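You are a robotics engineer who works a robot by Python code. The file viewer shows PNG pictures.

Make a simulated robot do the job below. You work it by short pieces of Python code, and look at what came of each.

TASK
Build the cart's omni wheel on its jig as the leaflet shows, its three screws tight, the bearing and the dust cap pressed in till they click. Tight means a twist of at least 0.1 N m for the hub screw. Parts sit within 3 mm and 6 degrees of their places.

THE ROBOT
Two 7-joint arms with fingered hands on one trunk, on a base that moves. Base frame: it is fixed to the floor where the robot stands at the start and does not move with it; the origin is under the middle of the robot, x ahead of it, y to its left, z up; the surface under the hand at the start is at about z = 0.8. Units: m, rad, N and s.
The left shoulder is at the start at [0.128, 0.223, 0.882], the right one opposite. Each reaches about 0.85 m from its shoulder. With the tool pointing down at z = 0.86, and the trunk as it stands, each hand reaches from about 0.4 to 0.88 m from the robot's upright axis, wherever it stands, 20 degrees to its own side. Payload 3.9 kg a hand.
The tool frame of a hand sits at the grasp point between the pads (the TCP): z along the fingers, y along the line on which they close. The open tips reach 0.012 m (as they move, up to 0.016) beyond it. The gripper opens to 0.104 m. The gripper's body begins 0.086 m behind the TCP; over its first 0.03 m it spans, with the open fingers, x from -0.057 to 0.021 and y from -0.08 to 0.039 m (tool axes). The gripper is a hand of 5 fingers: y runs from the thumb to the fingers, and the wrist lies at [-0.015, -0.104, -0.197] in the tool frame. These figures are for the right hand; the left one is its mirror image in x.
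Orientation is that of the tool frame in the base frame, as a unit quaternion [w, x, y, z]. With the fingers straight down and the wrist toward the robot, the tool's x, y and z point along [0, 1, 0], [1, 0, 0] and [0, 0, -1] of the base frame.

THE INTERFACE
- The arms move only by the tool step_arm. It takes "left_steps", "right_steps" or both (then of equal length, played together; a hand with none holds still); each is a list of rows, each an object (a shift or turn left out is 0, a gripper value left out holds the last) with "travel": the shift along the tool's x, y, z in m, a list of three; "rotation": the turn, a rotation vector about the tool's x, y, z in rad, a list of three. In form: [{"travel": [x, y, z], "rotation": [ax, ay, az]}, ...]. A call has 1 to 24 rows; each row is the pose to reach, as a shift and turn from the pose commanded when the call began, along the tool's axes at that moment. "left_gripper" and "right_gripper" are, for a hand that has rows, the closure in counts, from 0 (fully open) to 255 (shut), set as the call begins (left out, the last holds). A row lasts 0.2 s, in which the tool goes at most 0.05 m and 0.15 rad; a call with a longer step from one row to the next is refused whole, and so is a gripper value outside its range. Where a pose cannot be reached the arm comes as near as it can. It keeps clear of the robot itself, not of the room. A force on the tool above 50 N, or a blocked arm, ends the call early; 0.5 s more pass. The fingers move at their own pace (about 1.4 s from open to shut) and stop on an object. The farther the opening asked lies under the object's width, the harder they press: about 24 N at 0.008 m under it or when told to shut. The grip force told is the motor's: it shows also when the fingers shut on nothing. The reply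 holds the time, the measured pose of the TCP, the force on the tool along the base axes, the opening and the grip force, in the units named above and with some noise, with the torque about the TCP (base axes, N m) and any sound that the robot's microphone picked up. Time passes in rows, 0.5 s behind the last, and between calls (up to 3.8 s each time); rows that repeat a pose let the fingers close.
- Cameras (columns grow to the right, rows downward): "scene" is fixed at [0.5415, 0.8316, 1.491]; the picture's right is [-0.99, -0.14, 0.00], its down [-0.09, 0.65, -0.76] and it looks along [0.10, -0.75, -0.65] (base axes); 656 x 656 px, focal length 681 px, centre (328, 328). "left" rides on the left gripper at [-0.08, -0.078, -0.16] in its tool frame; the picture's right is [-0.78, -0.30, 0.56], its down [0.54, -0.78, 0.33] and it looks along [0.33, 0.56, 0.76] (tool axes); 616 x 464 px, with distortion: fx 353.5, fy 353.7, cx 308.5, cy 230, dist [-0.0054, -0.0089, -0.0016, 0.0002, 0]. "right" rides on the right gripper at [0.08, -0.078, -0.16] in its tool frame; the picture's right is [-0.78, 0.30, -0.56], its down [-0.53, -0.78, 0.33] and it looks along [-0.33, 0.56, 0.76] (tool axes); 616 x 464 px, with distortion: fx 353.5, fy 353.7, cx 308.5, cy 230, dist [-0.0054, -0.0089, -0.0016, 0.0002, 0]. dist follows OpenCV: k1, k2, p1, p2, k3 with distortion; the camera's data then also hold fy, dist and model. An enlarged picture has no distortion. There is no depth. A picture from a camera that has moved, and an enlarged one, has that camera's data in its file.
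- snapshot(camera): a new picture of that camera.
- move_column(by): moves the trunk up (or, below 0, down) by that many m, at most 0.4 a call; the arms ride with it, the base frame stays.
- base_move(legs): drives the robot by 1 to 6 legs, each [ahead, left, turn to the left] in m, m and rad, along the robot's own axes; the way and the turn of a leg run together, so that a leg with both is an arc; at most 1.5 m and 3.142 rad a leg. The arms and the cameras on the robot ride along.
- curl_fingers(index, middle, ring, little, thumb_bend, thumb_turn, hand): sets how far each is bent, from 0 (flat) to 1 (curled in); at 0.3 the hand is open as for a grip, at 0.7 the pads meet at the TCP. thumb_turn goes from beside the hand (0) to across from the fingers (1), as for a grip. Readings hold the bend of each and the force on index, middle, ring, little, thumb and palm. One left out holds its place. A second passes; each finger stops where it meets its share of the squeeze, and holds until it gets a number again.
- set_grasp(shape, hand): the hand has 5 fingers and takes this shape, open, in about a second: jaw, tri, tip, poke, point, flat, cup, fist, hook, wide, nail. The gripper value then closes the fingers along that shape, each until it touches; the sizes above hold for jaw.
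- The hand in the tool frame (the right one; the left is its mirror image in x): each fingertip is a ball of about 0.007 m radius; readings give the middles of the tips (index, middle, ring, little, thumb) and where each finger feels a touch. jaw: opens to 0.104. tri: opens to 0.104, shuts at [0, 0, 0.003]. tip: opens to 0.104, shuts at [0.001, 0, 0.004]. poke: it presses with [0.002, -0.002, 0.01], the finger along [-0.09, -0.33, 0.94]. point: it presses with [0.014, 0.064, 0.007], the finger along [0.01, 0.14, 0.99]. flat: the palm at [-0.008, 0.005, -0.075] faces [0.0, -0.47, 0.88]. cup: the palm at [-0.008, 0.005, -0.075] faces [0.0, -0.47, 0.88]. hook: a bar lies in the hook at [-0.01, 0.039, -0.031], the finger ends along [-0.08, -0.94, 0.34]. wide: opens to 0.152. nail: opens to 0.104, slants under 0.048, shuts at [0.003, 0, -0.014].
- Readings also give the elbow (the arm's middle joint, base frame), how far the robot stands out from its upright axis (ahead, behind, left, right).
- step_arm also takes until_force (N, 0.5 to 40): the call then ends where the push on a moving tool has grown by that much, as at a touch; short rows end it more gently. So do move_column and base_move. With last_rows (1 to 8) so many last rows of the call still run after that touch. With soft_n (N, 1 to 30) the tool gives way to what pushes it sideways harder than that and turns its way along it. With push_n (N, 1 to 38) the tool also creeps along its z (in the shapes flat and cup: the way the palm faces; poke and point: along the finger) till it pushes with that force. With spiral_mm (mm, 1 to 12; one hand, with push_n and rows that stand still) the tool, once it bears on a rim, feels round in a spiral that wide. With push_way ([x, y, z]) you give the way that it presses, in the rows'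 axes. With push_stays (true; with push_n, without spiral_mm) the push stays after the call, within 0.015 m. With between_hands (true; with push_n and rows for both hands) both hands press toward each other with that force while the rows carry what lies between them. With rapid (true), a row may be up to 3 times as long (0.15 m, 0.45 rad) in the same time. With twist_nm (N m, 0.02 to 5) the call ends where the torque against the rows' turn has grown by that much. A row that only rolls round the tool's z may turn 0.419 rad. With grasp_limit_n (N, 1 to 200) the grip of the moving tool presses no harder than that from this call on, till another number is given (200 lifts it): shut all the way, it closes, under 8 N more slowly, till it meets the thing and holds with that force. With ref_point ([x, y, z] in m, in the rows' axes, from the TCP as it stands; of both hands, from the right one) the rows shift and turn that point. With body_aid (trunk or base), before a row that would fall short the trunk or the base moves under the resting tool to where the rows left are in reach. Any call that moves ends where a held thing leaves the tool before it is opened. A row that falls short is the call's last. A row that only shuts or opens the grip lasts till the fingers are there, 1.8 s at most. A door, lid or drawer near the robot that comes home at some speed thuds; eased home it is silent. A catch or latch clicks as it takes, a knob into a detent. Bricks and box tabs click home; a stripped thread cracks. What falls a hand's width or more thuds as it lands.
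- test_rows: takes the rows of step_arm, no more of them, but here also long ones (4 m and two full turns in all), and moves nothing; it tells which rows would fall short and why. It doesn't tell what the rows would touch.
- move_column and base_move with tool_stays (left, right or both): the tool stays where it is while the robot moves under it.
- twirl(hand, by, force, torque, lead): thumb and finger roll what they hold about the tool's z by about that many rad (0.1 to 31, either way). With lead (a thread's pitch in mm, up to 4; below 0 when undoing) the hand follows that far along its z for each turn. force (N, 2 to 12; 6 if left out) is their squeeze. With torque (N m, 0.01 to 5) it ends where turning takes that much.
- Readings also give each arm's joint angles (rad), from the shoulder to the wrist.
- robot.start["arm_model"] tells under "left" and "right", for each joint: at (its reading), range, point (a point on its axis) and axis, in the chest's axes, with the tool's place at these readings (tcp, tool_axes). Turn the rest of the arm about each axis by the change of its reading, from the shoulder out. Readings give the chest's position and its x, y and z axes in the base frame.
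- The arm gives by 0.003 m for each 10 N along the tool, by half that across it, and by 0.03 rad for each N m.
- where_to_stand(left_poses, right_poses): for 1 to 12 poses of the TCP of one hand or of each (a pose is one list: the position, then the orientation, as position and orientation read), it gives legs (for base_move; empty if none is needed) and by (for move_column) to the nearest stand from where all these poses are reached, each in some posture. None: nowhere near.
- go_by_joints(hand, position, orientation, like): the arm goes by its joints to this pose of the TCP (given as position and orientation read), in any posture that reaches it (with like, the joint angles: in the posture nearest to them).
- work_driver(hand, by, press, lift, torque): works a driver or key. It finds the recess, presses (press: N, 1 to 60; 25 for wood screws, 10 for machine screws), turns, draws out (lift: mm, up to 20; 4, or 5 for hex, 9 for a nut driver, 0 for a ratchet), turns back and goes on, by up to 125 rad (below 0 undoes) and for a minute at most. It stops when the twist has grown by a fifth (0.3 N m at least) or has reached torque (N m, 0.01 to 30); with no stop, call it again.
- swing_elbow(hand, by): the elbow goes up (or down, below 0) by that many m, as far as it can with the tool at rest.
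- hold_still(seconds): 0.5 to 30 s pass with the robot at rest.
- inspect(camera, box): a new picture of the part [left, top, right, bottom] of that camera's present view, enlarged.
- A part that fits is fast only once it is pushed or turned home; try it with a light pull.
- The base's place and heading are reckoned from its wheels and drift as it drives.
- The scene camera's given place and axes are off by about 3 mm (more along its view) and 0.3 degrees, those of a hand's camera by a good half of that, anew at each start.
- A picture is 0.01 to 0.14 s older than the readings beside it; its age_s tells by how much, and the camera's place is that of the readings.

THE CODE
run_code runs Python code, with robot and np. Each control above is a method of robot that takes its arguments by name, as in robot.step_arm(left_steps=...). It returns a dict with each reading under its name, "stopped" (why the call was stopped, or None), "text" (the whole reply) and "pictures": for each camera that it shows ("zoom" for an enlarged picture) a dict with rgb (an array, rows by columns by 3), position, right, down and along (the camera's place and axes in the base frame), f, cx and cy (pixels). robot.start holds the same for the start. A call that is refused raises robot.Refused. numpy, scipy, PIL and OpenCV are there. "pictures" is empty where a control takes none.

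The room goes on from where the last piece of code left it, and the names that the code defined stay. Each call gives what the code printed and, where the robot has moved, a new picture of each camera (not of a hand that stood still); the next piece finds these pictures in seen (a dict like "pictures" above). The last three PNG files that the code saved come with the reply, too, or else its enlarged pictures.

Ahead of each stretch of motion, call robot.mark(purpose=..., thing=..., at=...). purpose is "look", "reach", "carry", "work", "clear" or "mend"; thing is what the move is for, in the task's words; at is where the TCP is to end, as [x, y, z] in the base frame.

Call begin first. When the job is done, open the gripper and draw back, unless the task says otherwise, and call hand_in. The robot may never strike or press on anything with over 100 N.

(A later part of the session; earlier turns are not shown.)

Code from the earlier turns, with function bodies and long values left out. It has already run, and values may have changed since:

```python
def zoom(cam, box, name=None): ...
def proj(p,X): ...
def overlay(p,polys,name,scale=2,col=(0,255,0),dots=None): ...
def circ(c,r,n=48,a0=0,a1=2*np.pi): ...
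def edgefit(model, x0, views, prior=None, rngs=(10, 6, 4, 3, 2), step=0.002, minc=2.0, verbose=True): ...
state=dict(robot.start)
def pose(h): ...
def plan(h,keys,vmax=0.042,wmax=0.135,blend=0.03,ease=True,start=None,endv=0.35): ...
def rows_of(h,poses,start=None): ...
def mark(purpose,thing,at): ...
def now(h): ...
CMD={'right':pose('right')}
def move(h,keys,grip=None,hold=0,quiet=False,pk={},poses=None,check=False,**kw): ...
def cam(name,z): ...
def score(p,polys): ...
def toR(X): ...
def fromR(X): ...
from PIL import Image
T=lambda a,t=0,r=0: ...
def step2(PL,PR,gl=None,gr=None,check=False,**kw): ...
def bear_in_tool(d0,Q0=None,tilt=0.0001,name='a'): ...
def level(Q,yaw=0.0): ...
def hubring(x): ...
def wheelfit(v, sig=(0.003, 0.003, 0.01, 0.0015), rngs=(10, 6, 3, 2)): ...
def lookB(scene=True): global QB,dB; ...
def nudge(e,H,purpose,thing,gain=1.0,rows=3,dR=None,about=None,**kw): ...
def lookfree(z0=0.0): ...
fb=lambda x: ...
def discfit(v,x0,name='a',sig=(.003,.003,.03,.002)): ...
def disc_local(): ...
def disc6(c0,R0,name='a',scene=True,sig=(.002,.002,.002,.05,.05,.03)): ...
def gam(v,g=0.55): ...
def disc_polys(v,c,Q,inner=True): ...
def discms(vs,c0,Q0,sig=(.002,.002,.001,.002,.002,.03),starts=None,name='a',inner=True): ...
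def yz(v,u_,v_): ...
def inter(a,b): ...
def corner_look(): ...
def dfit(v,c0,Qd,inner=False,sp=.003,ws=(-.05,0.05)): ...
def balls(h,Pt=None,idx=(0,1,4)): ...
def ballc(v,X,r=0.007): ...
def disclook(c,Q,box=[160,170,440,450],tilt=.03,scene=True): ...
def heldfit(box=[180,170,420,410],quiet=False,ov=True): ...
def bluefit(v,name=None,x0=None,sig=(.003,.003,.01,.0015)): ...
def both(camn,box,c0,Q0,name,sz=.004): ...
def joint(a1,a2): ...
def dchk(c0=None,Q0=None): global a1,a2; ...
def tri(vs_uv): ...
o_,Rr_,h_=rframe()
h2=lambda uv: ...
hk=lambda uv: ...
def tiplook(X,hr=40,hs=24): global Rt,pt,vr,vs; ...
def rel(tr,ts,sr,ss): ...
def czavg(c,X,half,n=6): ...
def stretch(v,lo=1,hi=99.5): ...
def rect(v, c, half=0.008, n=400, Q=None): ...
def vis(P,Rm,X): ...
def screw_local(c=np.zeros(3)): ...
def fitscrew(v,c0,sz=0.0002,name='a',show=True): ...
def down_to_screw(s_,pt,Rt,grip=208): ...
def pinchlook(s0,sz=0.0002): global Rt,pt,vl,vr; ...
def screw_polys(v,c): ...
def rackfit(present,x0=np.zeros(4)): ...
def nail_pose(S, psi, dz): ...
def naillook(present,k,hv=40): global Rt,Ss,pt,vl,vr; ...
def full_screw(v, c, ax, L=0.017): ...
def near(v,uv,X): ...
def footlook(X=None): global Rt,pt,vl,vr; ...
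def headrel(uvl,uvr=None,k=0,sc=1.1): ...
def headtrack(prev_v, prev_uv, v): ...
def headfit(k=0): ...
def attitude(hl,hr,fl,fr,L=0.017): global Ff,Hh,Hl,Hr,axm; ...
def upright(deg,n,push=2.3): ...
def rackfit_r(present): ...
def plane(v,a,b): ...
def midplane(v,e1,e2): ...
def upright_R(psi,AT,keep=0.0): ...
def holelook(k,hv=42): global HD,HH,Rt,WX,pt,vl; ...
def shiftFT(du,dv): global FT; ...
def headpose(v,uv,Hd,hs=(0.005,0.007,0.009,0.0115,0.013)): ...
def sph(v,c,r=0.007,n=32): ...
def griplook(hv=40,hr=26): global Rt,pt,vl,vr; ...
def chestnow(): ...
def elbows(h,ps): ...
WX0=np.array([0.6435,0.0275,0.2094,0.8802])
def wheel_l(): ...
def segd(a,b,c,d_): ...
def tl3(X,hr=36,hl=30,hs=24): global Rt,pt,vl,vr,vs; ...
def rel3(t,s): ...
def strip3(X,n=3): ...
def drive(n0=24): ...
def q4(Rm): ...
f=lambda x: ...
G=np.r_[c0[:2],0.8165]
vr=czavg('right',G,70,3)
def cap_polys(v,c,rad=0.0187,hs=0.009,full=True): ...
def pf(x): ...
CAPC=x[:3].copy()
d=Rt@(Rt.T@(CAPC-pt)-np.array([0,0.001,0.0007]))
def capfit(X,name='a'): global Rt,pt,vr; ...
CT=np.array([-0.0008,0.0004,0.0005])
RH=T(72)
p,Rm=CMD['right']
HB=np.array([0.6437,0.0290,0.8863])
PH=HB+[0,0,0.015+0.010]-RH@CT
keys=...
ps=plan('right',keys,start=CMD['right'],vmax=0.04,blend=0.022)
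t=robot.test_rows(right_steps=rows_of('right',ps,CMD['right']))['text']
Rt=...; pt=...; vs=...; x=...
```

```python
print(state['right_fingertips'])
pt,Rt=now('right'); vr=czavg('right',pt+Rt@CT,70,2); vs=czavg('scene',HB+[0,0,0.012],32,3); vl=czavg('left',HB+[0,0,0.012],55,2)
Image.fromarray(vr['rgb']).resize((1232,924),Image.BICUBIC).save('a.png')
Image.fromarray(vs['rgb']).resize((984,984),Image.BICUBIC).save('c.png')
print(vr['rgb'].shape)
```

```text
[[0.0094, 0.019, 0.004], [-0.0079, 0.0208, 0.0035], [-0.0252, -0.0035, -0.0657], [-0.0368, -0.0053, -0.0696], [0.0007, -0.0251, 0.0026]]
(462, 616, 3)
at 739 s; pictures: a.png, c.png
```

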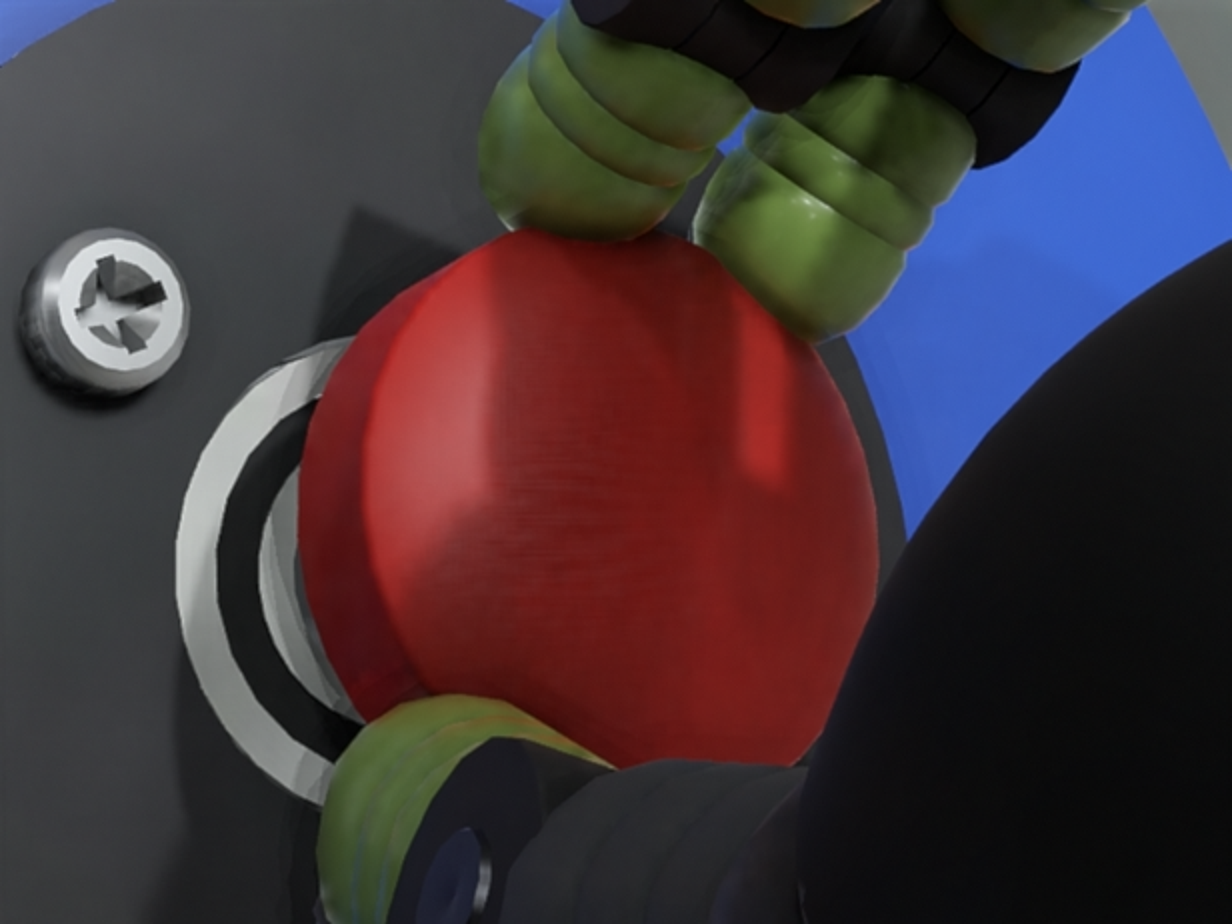

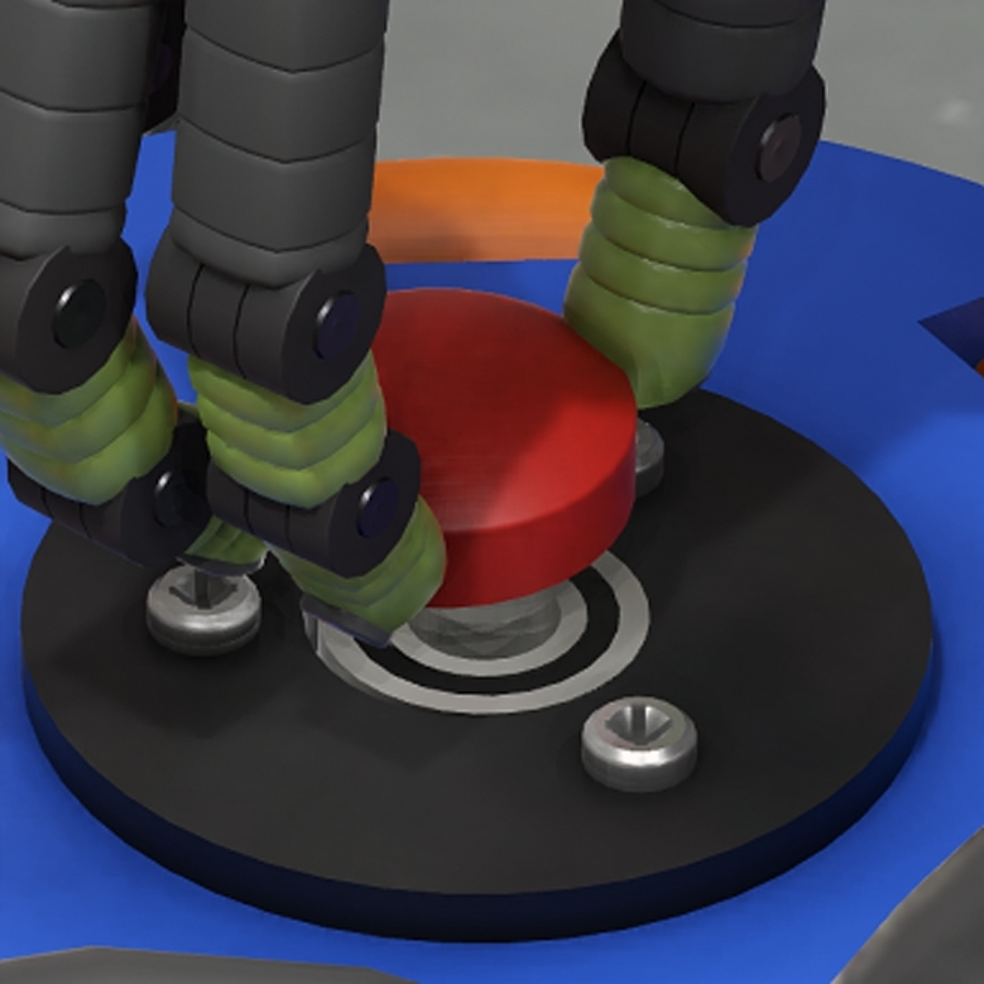

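```python
from scipy.optimize import least_squares
def ring3(c,a,r,n=360):
    e1=np.cross(a,[1,0,0.]); e1/=np.linalg.norm(e1); e2=np.cross(a,e1); t=np.linspace(0,2*np.pi,n); return c+r*(np.outer(np.cos(t),e1)+np.outer(np.sin(t),e2))
def cdist(v,P3,uv):
    Q=proj(v,P3); out=[]
    cen=Q.mean(0)
    for u in uv:
        i=min(np.argmin(np.linalg.norm(Q-u,axis=1)),len(Q)-2); t=Q[i+1]-Q[i]; n=np.array([t[1],-t[0]])/np.linalg.norm(t); n*=np.sign(n@(Q[i]-cen)); out.append((u-Q[i])@n)
    return np.array(out)
rU=np.array([(364,480),(373,395),(396,332),(440,277),(490,245),(690,243),(830,372),(862,440),(878,540),(870,620),(835,715),(372,570),(395,635),(420,680)])/2
rL=np.array([(299,500),(305,430),(330,370),(370,320),(305,590),(330,660),(360,715)])/2
sU=np.array([(450,531),(520,525),(580,497),(620,460),(637,420)])/1.5
sL=np.array([(440,608),(500,603),(560,583),(605,548),(630,505)])/1.5
rB=np.array([(177,560),(185,480),(215,412),(195,680),(250,760),(310,800)])/2
sB=np.array([(650,620),(487,713),(600,688),(380,690),(630,570)])/1.5
# wheel in the right picture
vw=cam('right',zoom('right',[40,150,456,464])); best=None
for dx,dy in ((0,0),(.002,0),(-.002,0),(0,.002),(0,-.002)):
    xw,f=bluefit(vw,x0=WX0+[dx,dy,0,0],sig=(.004,.004,.02,.002)); s=score(dict(vw),f(xw))
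    if best is None or s>best[0]: best=(s,xw)
xw=best[1]; print('wheel (right cam)',xw,best[0]); overlay(gam(vw),f(xw),'b.png',1.2)
B_r=np.r_[xw[:2],xw[3]+0.006]
rb=least_squares(lambda x:cdist(vr,ring3(B_r+np.r_[x[:2],0],np.array([0,0,1.]),x[2]),rB),[0,0,0.016],x_scale=1e-3); print('bearing in right cam',rb.x*1e3,np.abs(rb.fun).max())
sb=least_squares(lambda x:cdist(vs,ring3(B_r+np.r_[x[:2],0],np.array([0,0,1.]),x[2]),sB),[0,0,0.016],x_scale=1e-3); print('bearing in scene',sb.x*1e3,np.abs(sb.fun).max())
offS=np.r_[sb.x[:2],0]
def axof(x): a=np.array([x[3],x[4],1.]); return a/np.linalg.norm(a)
def resc(x):
    a=axof(x); c=x[:3]
    return np.r_[cdist(vr,ring3(c,a,0.019),rU),cdist(vr,ring3(c-a*0.0091,a,0.019),rL),0.7*cdist(vs,ring3(c+offS,a,0.019),sU),0.7*cdist(vs,ring3(c+offS-a*0.0091,a,0.019),sL)]
s=least_squares(resc,np.r_[pt+Rt@CT,0.05,0.15],x_scale=[1e-3]*3+[0.05]*2); a=axof(s.x); c=s.x[:3]
print('cap',c,'tool',Rt.T@(c-pt),'axis',a,'tool',Rt.T@a,'tilt',np.degrees(np.arccos(a[2])),'res',np.abs(s.fun).max())
print('stem tip - bore',(c-a*0.0149-B_r)*1e3)
overlay(gam(vr),[ring3(c,a,0.019,48),ring3(c-a*0.0091,a,0.019,48),circ(B_r,rb.x[2],48)],'a.png',1.2); overlay(gam(vs),[ring3(c+offS,a,0.019,48),ring3(c+offS-a*0.0091,a,0.019,48),ring3(c+offS-a*0.0149,a,0.0075,48),circ(B_r+offS,0.0075,48)],'c.png',1.2)
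```

```text
wheel (right cam) [0.6449 0.0298 0.1942 0.881 ] 624
bearing in right cam [ 0.9324  0.2081 16.8569] 2.1395025129486482
bearing in scene [-0.1107  2.2912 15.7644] 0.4705560135277666
cap [0.6498 0.0294 0.9101] tool [-0.004  -0.0005  0.0031] axis [-0.0054  0.0274  0.9996] tool [ 0.0242  0.0141 -0.9996] tilt 1.5981621841879963 res 2.3772358783221668
stem tip - bore [ 4.9917 -0.8016  8.2887]
at 739 s; pictures: b.png, a.png, c.png
```

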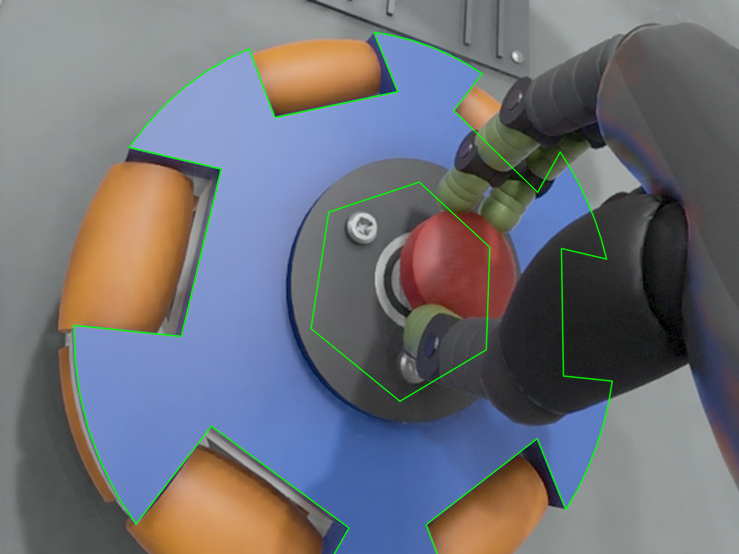

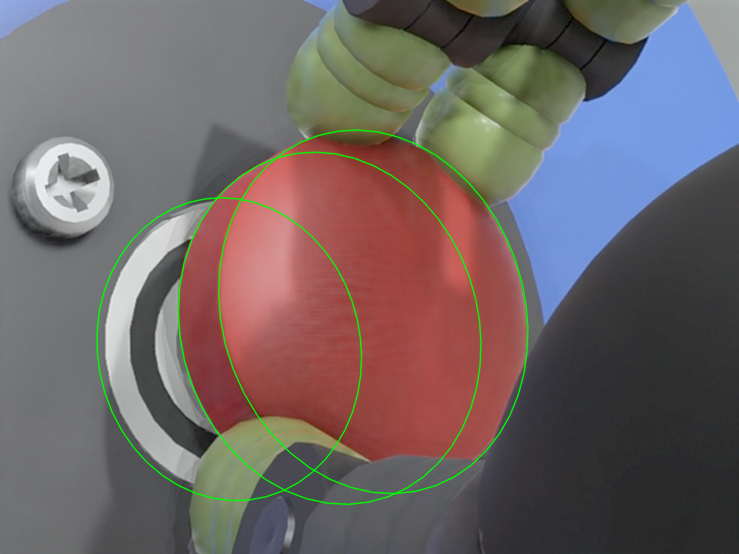

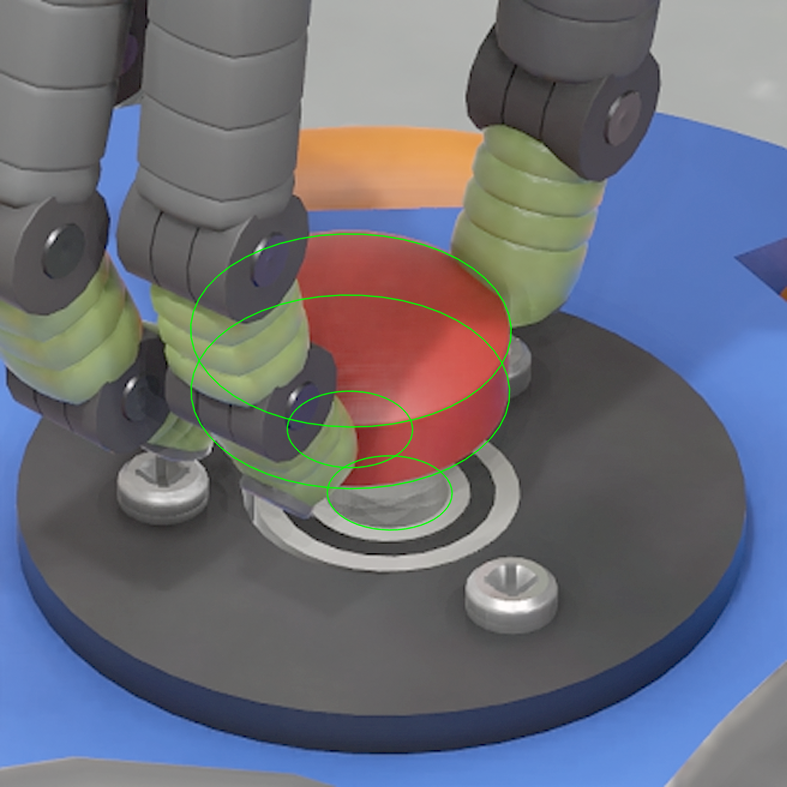

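```python
CT=Rt.T@(c-pt); dS=c-a*0.0149-B_r
p,Rm=CMD['right']; d=np.r_[-dS[:2]*0.95+[-0.0003,0.0002],-(dS[2]-0.002)]
r=move('right',None,poses=[(p+d*[a_,a_,b_],Rm) for a_,b_ in ((0.6,0.3),(1,0.75),(1,1))],until_force=3)
print(state['right_fingertips'])
def caplook():
    global pt,Rt,vr,vs,B_r,offS,c,a
    pt,Rt=now('right'); vr=czavg('right',pt+Rt@CT,70,2); vs=czavg('scene',HB+[0,0,0.012],32,3)
    vw=cam('right',zoom('right',[40,150,456,464])); best=None
    for dx,dy in ((0,0),(.002,0),(-.002,0),(0,.002),(0,-.002)):
        xw,f=bluefit(vw,x0=np.array([0.6449+dx,0.0298+dy,0.195,0.881]),sig=(.004,.004,.02,.002)); s=score(dict(vw),f(xw))
        if best is None or s>best[0]: best=(s,xw)
    xw=best[1]; B0=B_r+offS; B_r=np.r_[xw[:2],xw[3]+0.006]; offS=B0-B_r
    g1,g2=gam(vr),gam(vs)
    def arcs(v,c,a,lo):
        w=v['position']-c; e1=w-a*(w@a); e1/=np.linalg.norm(e1); e2=np.cross(a,e1); R_=lambda cc,t0,t1,n:cc+0.019*(np.outer(np.cos(np.linspace(t0,t1,n)),e1)+np.outer(np.sin(np.linspace(t0,t1,n)),e2))
        return [R_(c,*lo[0],30),R_(c-a*0.0091,*lo[1],20)]
    pf=lambda x:[(dict(g1),arcs(vr,x[:3],axof(x),((-3.14,3.14),(-1.3,1.3)))),(dict(g2),arcs(vs,x[:3]+offS,axof(x),((0,1.6),(0,1.4))))]
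    best=None
    for dd in ((0,0,0),(-.001,0,0.001),(-.002,0,0.002),(.001,0,0)):
        x0=np.r_[pt+Rt@(CT+dd),0,0]
        x=edgefit(pf,x0,[g1,g2],prior=lambda x:(x-x0)/np.array((.003,.003,.003,.06,.06)),rngs=(12,8,5,3,2),step=0.001,minc=1.0,verbose=False); s=sum(score(*m) for m in pf(x))
        if best is None or s>best[0]: best=(s,x)
    x=best[1]; c=x[:3]; a=axof(x); print('wheel',xw,'cap tool',Rt.T@(c-pt),'axis',a,'score',best[0],'\nstem tip - bore',(c-a*0.0149-B_r)*1e3)
    overlay(g1,pf(x)[0][1]+[circ(B_r,0.016,48)],'a.png',1.2); overlay(g2,pf(x)[1][1]+[ring3(c+offS-a*0.0149,a,0.0075,48),circ(B_r+offS,0.0075,48),circ(B_r+offS,0.016,48)],'c.png',1.2)
    return c-a*0.0149-B_r
dS=caplook()
```

```text
t=740.5 stop= p=[0.6426 0.0324 0.9062] F=[0.6, -0.2, 0.0] T=[0.03, 0.03, -0.04] w=0.029 gf=8.2 ff=[3.6, 4.9, 0.0, 0.1, 8.1, 0.0]
   | right_touch: [[0.0057, 0.0153, 0.0036], [-0.0073, 0.0167, 0.0038], -, -, [-0.0003, -0.019, 0.0036]]
   | stops so far: 1
[[0.0075, 0.0193, 0.0042], [-0.0082, 0.0221, 0.0035], [-0.0252, -0.0035, -0.0657], [-0.0368, -0.0053, -0.0696], [0.0007, -0.0251, 0.0026]]
wheel [0.6454 0.0308 0.1946 0.8814] cap tool [-0.0042 -0.0001  0.0028] axis [0.0205 0.0033 0.9998] score 83 
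stem tip - bore [ 1.1557 -0.3833  2.0744]
at 740 s; pictures: scene, right, a.png, c.png
```

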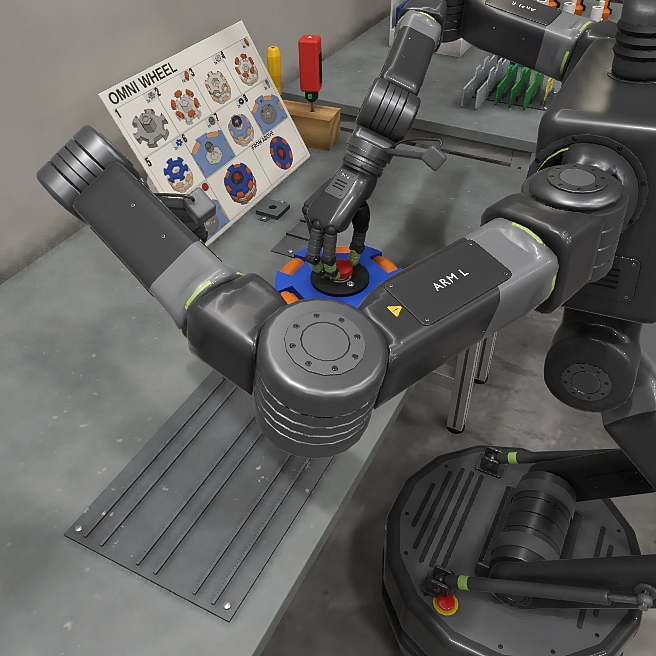

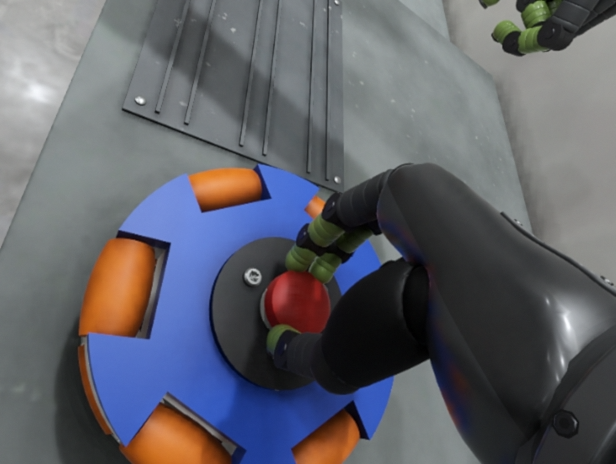

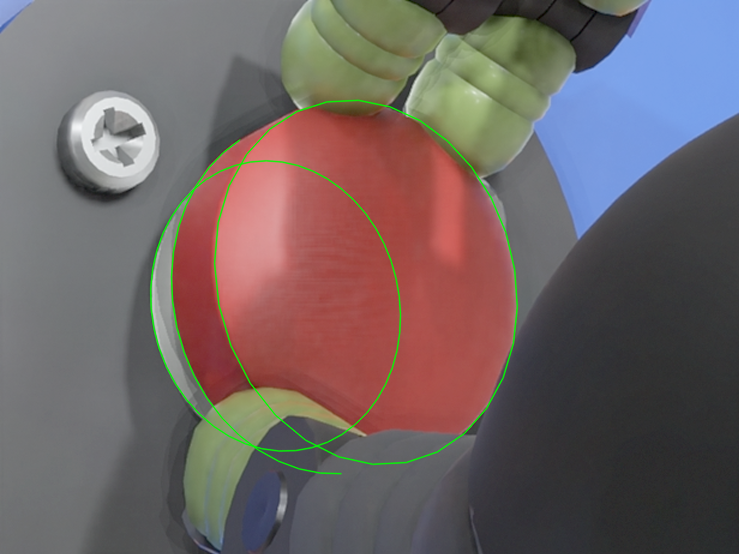

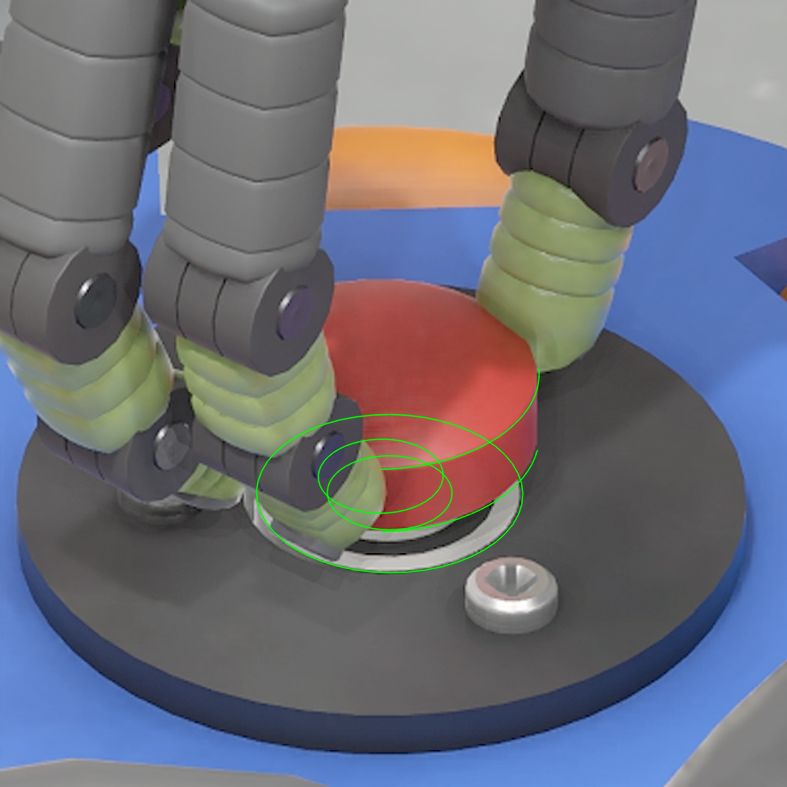

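```python
CT=Rt.T@(c-pt)
p,Rm=CMD['right']; d=np.r_[-dS[:2]*1.0,-0.007]
r=move('right',None,poses=[(p+d*[a_,a_,b_],Rm) for a_,b_ in ((1,0.1),(1,0.3),(1,0.5),(1,0.67),(1,0.84),(1,1))],until_force=2.5)
print(state['right_fingertips'])
dS=caplook()
```

```text
t=742.2 stop= p=[0.641  0.0332 0.8994] F=[1.2, -1.6, 1.6] T=[0.01, -0.04, 0.01] w=0.0303 gf=7.7 ff=[3.2, 4.0, 0.1, 0.1, 7.8, 0.0]
   | right_touch: [[0.0074, 0.0146, 0.0046], [-0.0079, 0.0172, 0.0035], -, -, [-0.0006, -0.0189, 0.0035]]
   | stops so far: 1
[[0.0092, 0.0193, 0.004], [-0.0082, 0.0221, 0.0035], [-0.0252, -0.0035, -0.0657], [-0.0368, -0.0053, -0.0696], [-0.0006, -0.0252, 0.0036]]
wheel [0.6444 0.0295 0.1948 0.8807] cap tool [-0.0041 -0.0002  0.0022] axis [0.0423 0.0239 0.9988] score 87 
stem tip - bore [-0.3182 -0.0603 -3.7316]
at 742 s; pictures: scene, right, a.png, c.png
```

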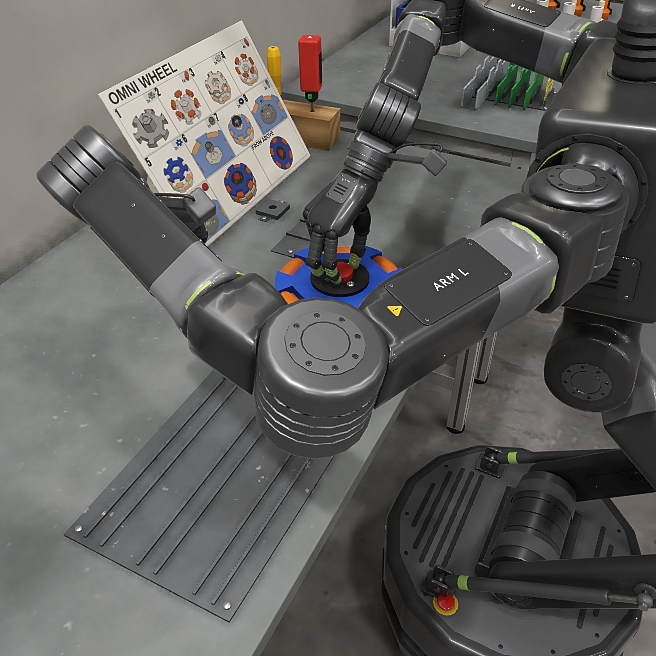

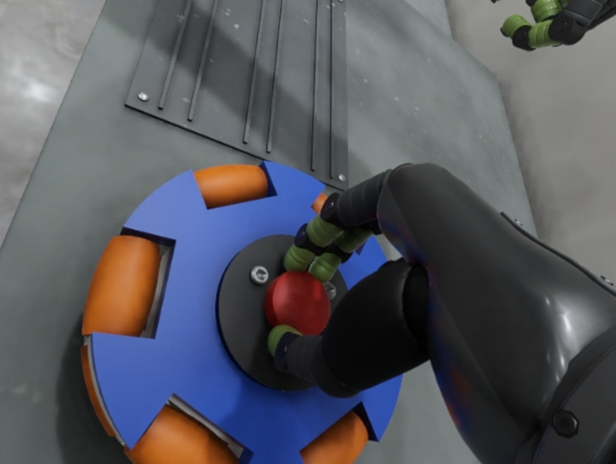

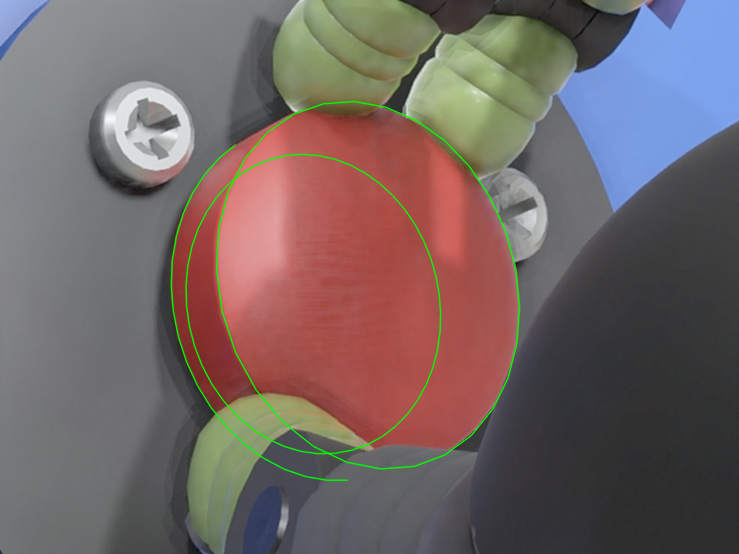

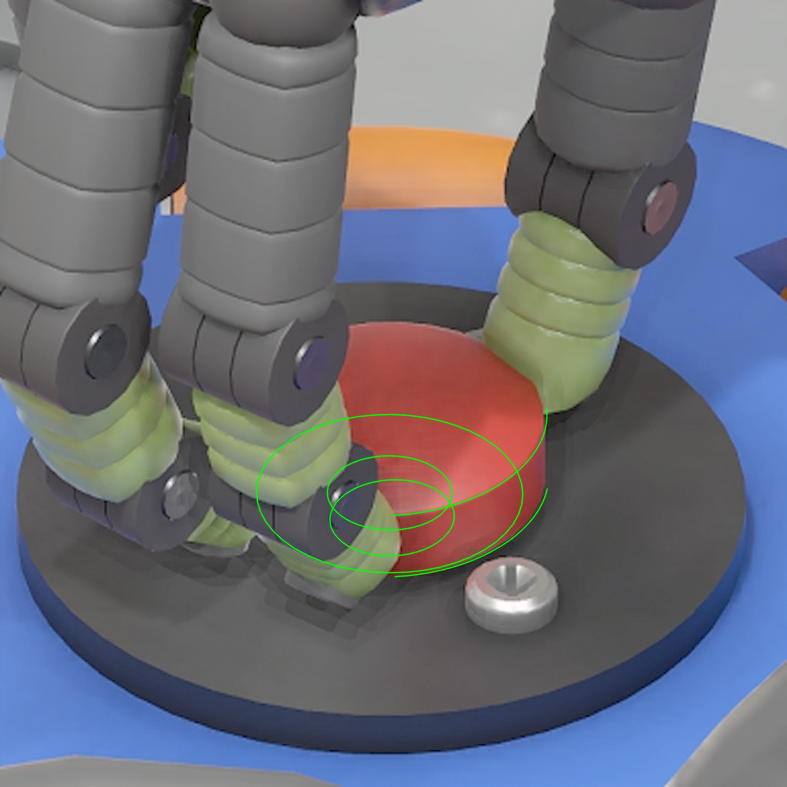

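```python
CT=Rt.T@(c-pt); p,Rm=CMD['right']; lat=Rm@np.r_[CT[:2]-[0,0.001],0]
mark('work','dust cap',p+lat+[0,0,0.012])
r=move('right',None,poses=[(p+lat*a_+[0,0,z],Rm) for a_,z in ((0,0.0005),(0,0.007),(0.5,0.017),(1,0.022))],grip=140)
vs=czavg('scene',HB+[0,0,0.012],32,3); Image.fromarray(gam(vs)['rgb']).save('b.png')
p,Rm=CMD['right']
r=move('right',None,poses=[(p-[0,0,z],Rm) for z in (0,0.001,0.002)],grip=248,grasp_limit_n=200)
print(state['right_fingertips'])
pt,Rt=now('right'); vr=czavg('right',HB+[0,0,0.012],70,2); vs=czavg('scene',HB+[0,0,0.012],32,3)
overlay(gam(vr),[circ(c,0.019,40)],'a.png',1.2); Image.fromarray(gam(vs)['rgb']).save('c.png'); print(Rt.T@(c-pt))
```

```text
t=744.2 stop= p=[0.6421 0.0299 0.9205] F=[-0.5, -0.1, 0.3] T=[0.03, 0.02, 0.02] w=0.0466 gf=0.1 ff=[0.0, 0.0, 0.0, 0.0, 0.0, 0.1]
   | stops so far: 1
t=746.6 stop= p=[0.6432 0.0302 0.9192] F=[0.5, -0.2, 0.4] T=[0.0, -0.02, 0.0] w=0.0028 gf=0.0 ff=[0.1, 0.1, 0.0, 0.0, 0.1, 0.0]
   | stops so far: 1
[[0.0089, 0.0075, 0.004], [-0.0092, 0.0095, 0.0038], [-0.0249, -0.0065, -0.0548], [-0.0365, -0.0084, -0.0612], [0.0006, -0.0094, 0.0033]]
[0.0002 0.0005 0.0215]
at 747 s; pictures: scene, right, b.png, a.png, c.png
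```

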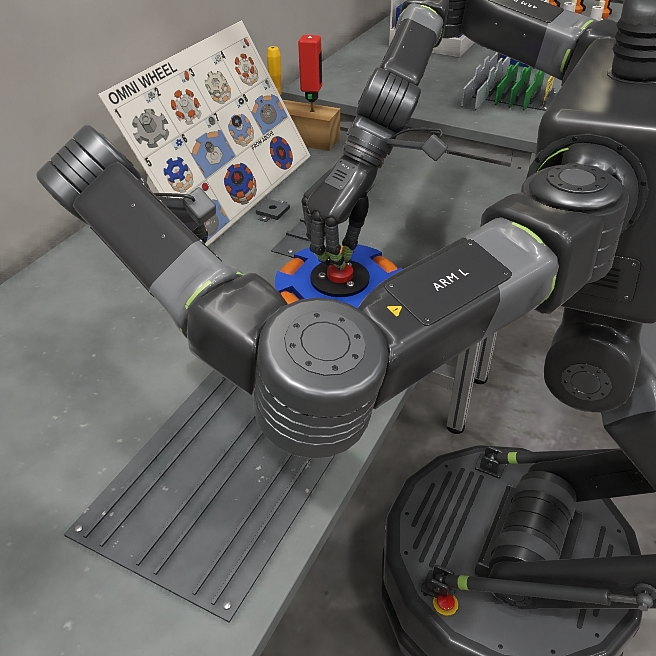

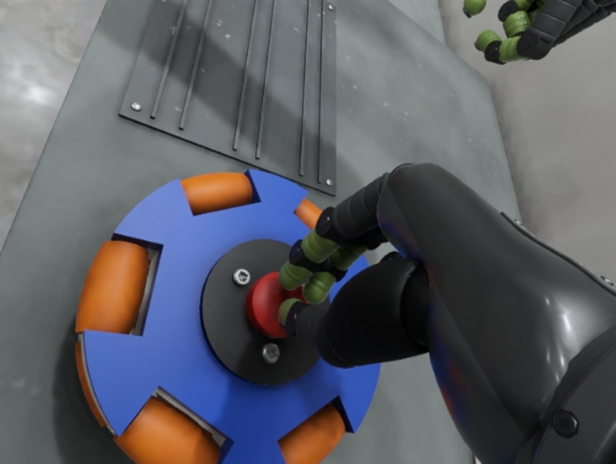

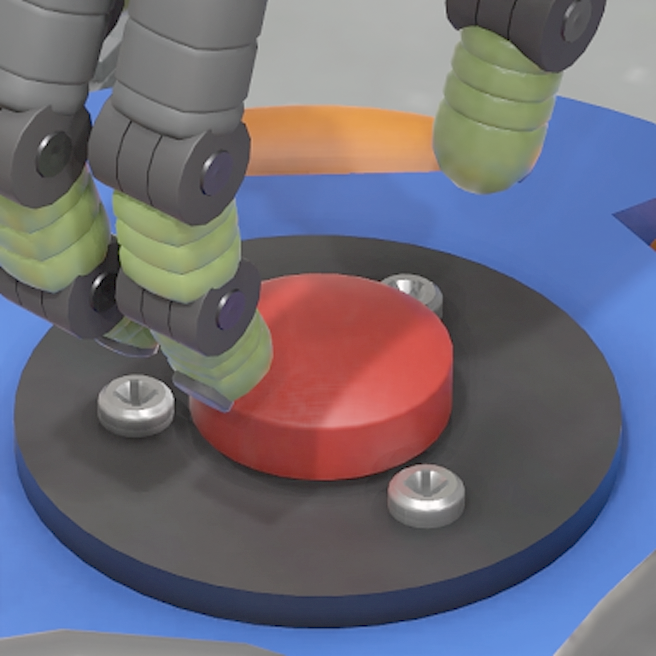

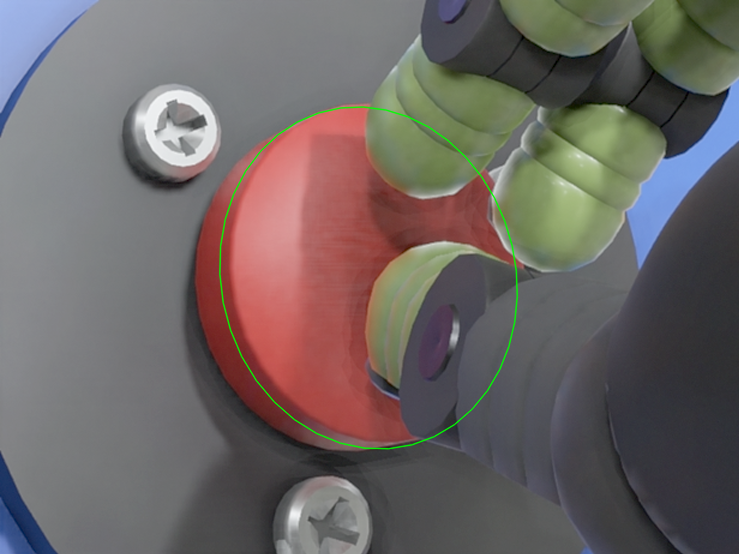

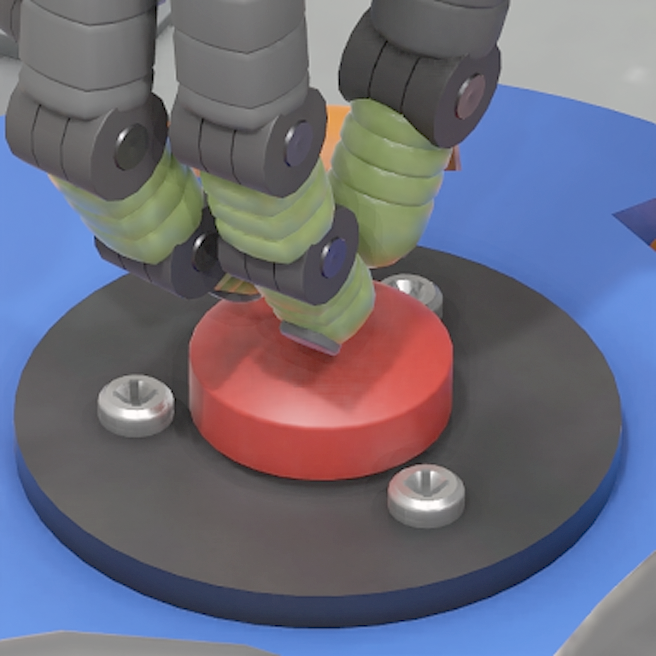

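```python
p,Rm=CMD['right']; lat=Rm@np.array([0,-0.001,0])
r=move('right',None,poses=[(p+lat-[0,0,z],Rm) for z in np.arange(0.003,0.024,0.002)],until_force=25)
print([l for l in r['text'].split('\n') if 'heard' in l or 'sound' in l], state['right_fingertips'])
vs=czavg('scene',HB+[0,0,0.012],32,3); Image.fromarray(gam(vs)['rgb']).save('c.png')
```

```text
t=749.5 stop=stopped in row 11 (right hand): the force on the tool change p=[0.6453 0.0306 0.9111] F=[1.3, -0.6, 1.2] T=[0.04, -0.02, 0.0] w=0.0022 gf=7.5 ff=[0.1, 0.0, 0.1, 0.1, 0.1, 0.0]
   | heard: snap
   | stops so far: 1
['heard: snap'] [[0.008, 0.0059, 0.0032], [-0.0087, 0.0044, 0.0018], [-0.0238, -0.0073, -0.0583], [-0.0364, -0.0072, -0.0658], [0.0009, -0.0042, 0.0008]]
at 750 s; pictures: scene, right, c.png
```

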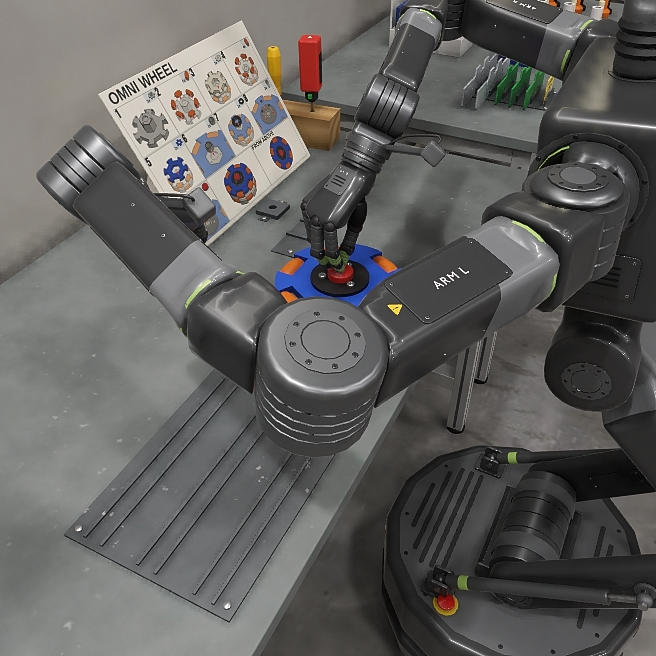

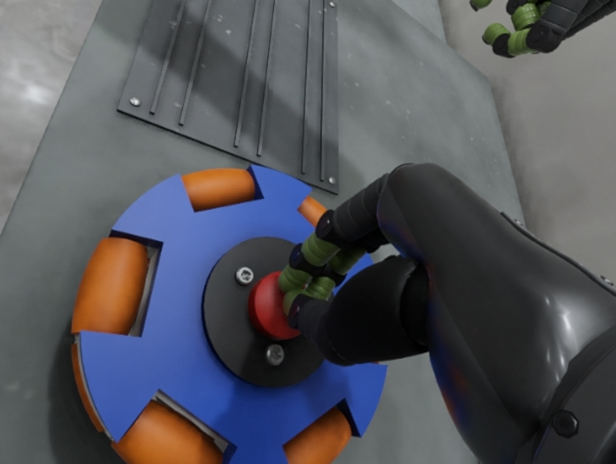

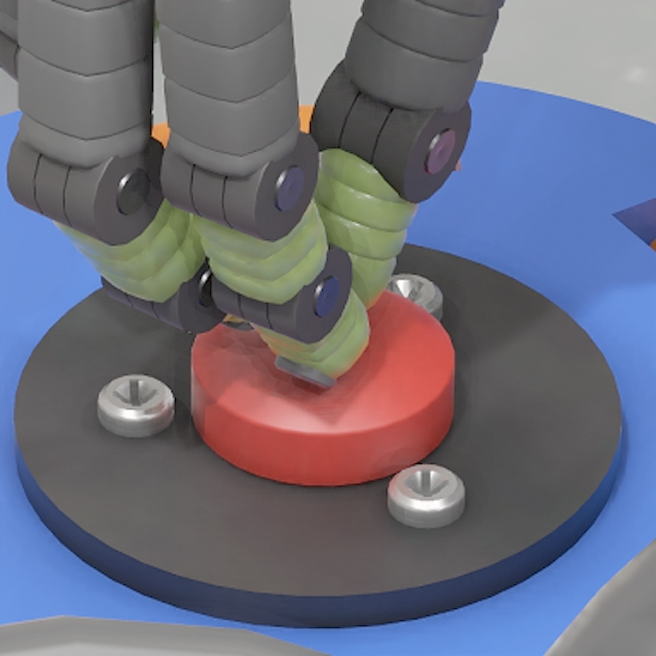

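```python
CMD['right']=(pose('right')[0],CMD['right'][1]); p,Rm=CMD['right']
PE=fromR([0.42,-0.06,1.03])
mark('clear','finished omni wheel',PE)
r=move('right',None,poses=[(p+[0,0,0.008],Rm),(p+[0,0,0.028],Rm)],quiet=True)
pr_=plan('right',[(p+[0,0,0.07]+Rr_@[0.01,-0.02,0],Rm),(PE,T(60))],start=CMD['right'])
r=step2([CMD['left']]*len(pr_),pr_,gl=0,gr=0,check=True)
v=czavg('left',HB+[0,0,-0.02],125,3); Image.fromarray(gam(v)['rgb']).resize((924,694),Image.BICUBIC).save('a.png')
v=czavg('right',HB+[0,0,-0.01],150,3); Image.fromarray(gam(v)['rgb']).resize((924,694),Image.BICUBIC).save('b.png')
vs=czavg('scene',HB+[0,0,0.006],32,3); Image.fromarray(gam(vs)['rgb']).save('c.png')
```

```text
t=752.4 stop= p=[ 0.6577 -0.1724  1.031 ] F=[0.3, 0.0, -0.6] T=[0.01, 0.02, 0.02] w=0.0974 gf=0.0 ff=[0.0, 0.0, 0.0, 0.0, 0.0, 0.1]
   | stops so far: 1
   L [0.8112, 0.2028, 0.9816] [-0.1, 0.0, 0.1] 0.0974 [0.1, 0.0, 0.0, 0.0, 0.0, 0.0] None
at 762 s; pictures: scene, right, left, a.png, b.png, c.png
```

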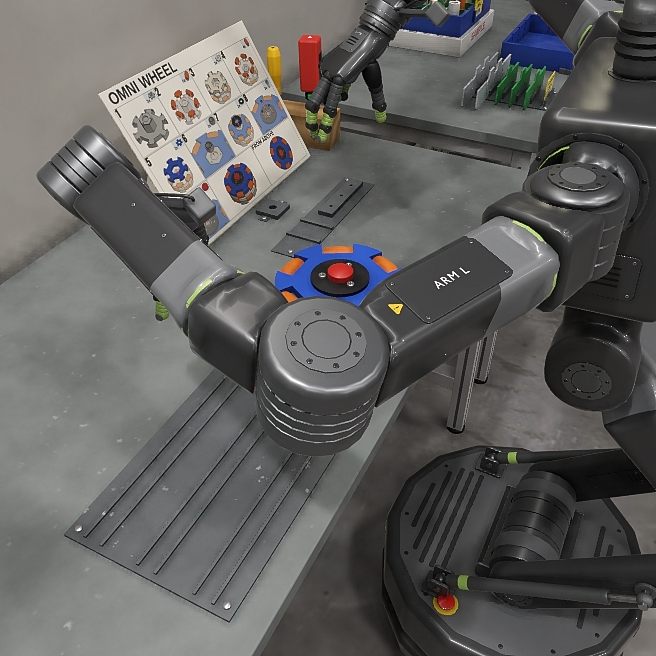

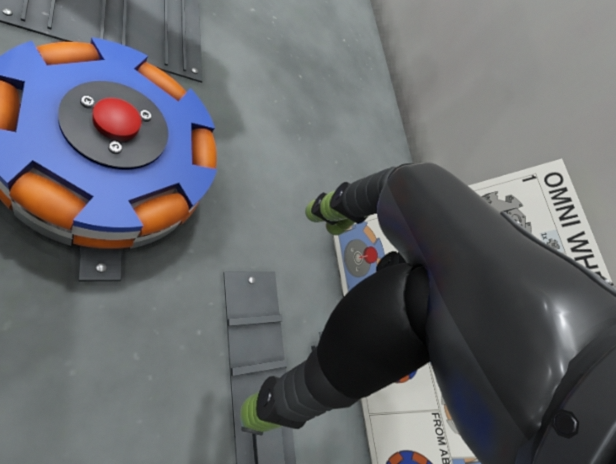

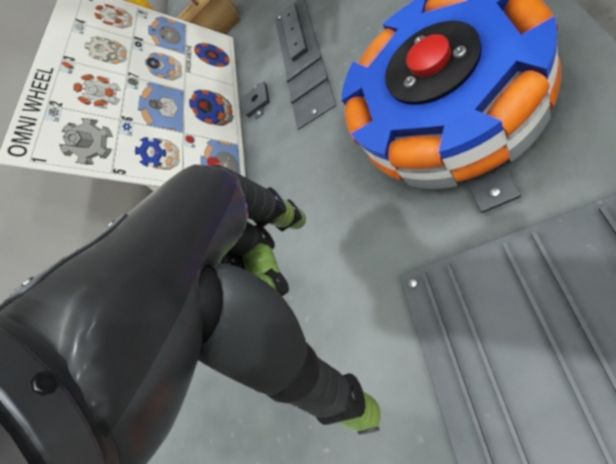

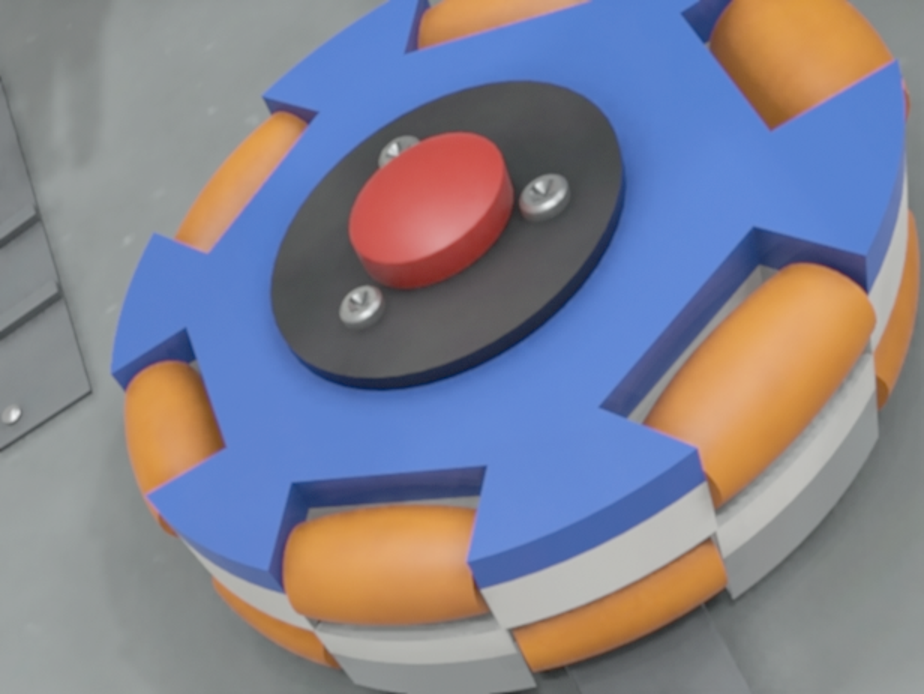

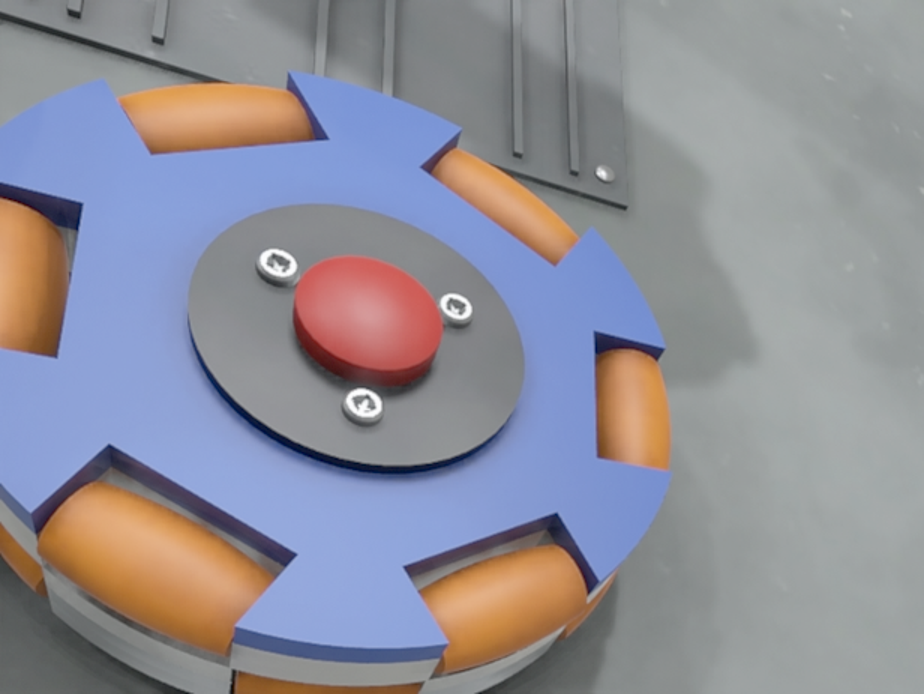

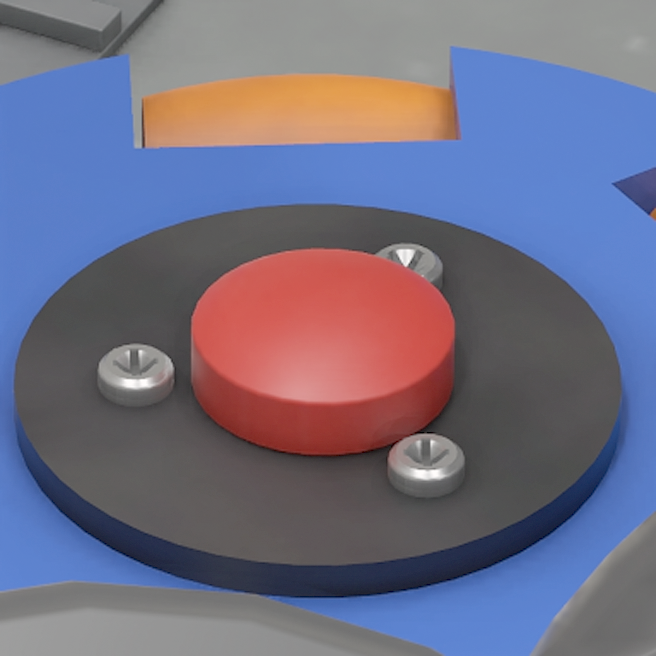

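```python
g2=gam(vs); Bs=B_r+offS
def arcs(v,c_):
    a0=np.arctan2(*((v['position']-c_))[1::-1]); return [circ(c_,0.019,30,a0-1.5,a0+1.5),circ(c_-[0,0,0.0091],0.019,30,a0-1.4,a0+0.2)]
x0=np.array([0,0.0095]); ex=np.cross(vs['along'],[0,0,1.]); ex/=np.linalg.norm(ex)
pf=lambda x:[(dict(g2),arcs(vs,Bs+ex*x[0]+[0,0,x[1]]))]
x=edgefit(pf,x0,[g2],prior=lambda x:(x-x0)/0.004,rngs=(12,8,5,3,2),step=0.001,minc=1.0,verbose=False); print('cap sideways, underside over the bearing (mm):',x[0]*1e3,(x[1]-0.0091)*1e3)
overlay(g2,pf(x)[0][1],'c.png',1.0)
v=cam('scene',zoom('scene',[170,120,310,260])); Image.fromarray(v['rgb']).save('a.png')
v=cam('scene',zoom('scene',[250,20,400,170])); Image.fromarray(v['rgb']).save('b.png')
```

```text
cap sideways, underside over the bearing (mm): -0.27542345908439536 0.7546937453369474
at 764 s; pictures: c.png, a.png, b.png
```

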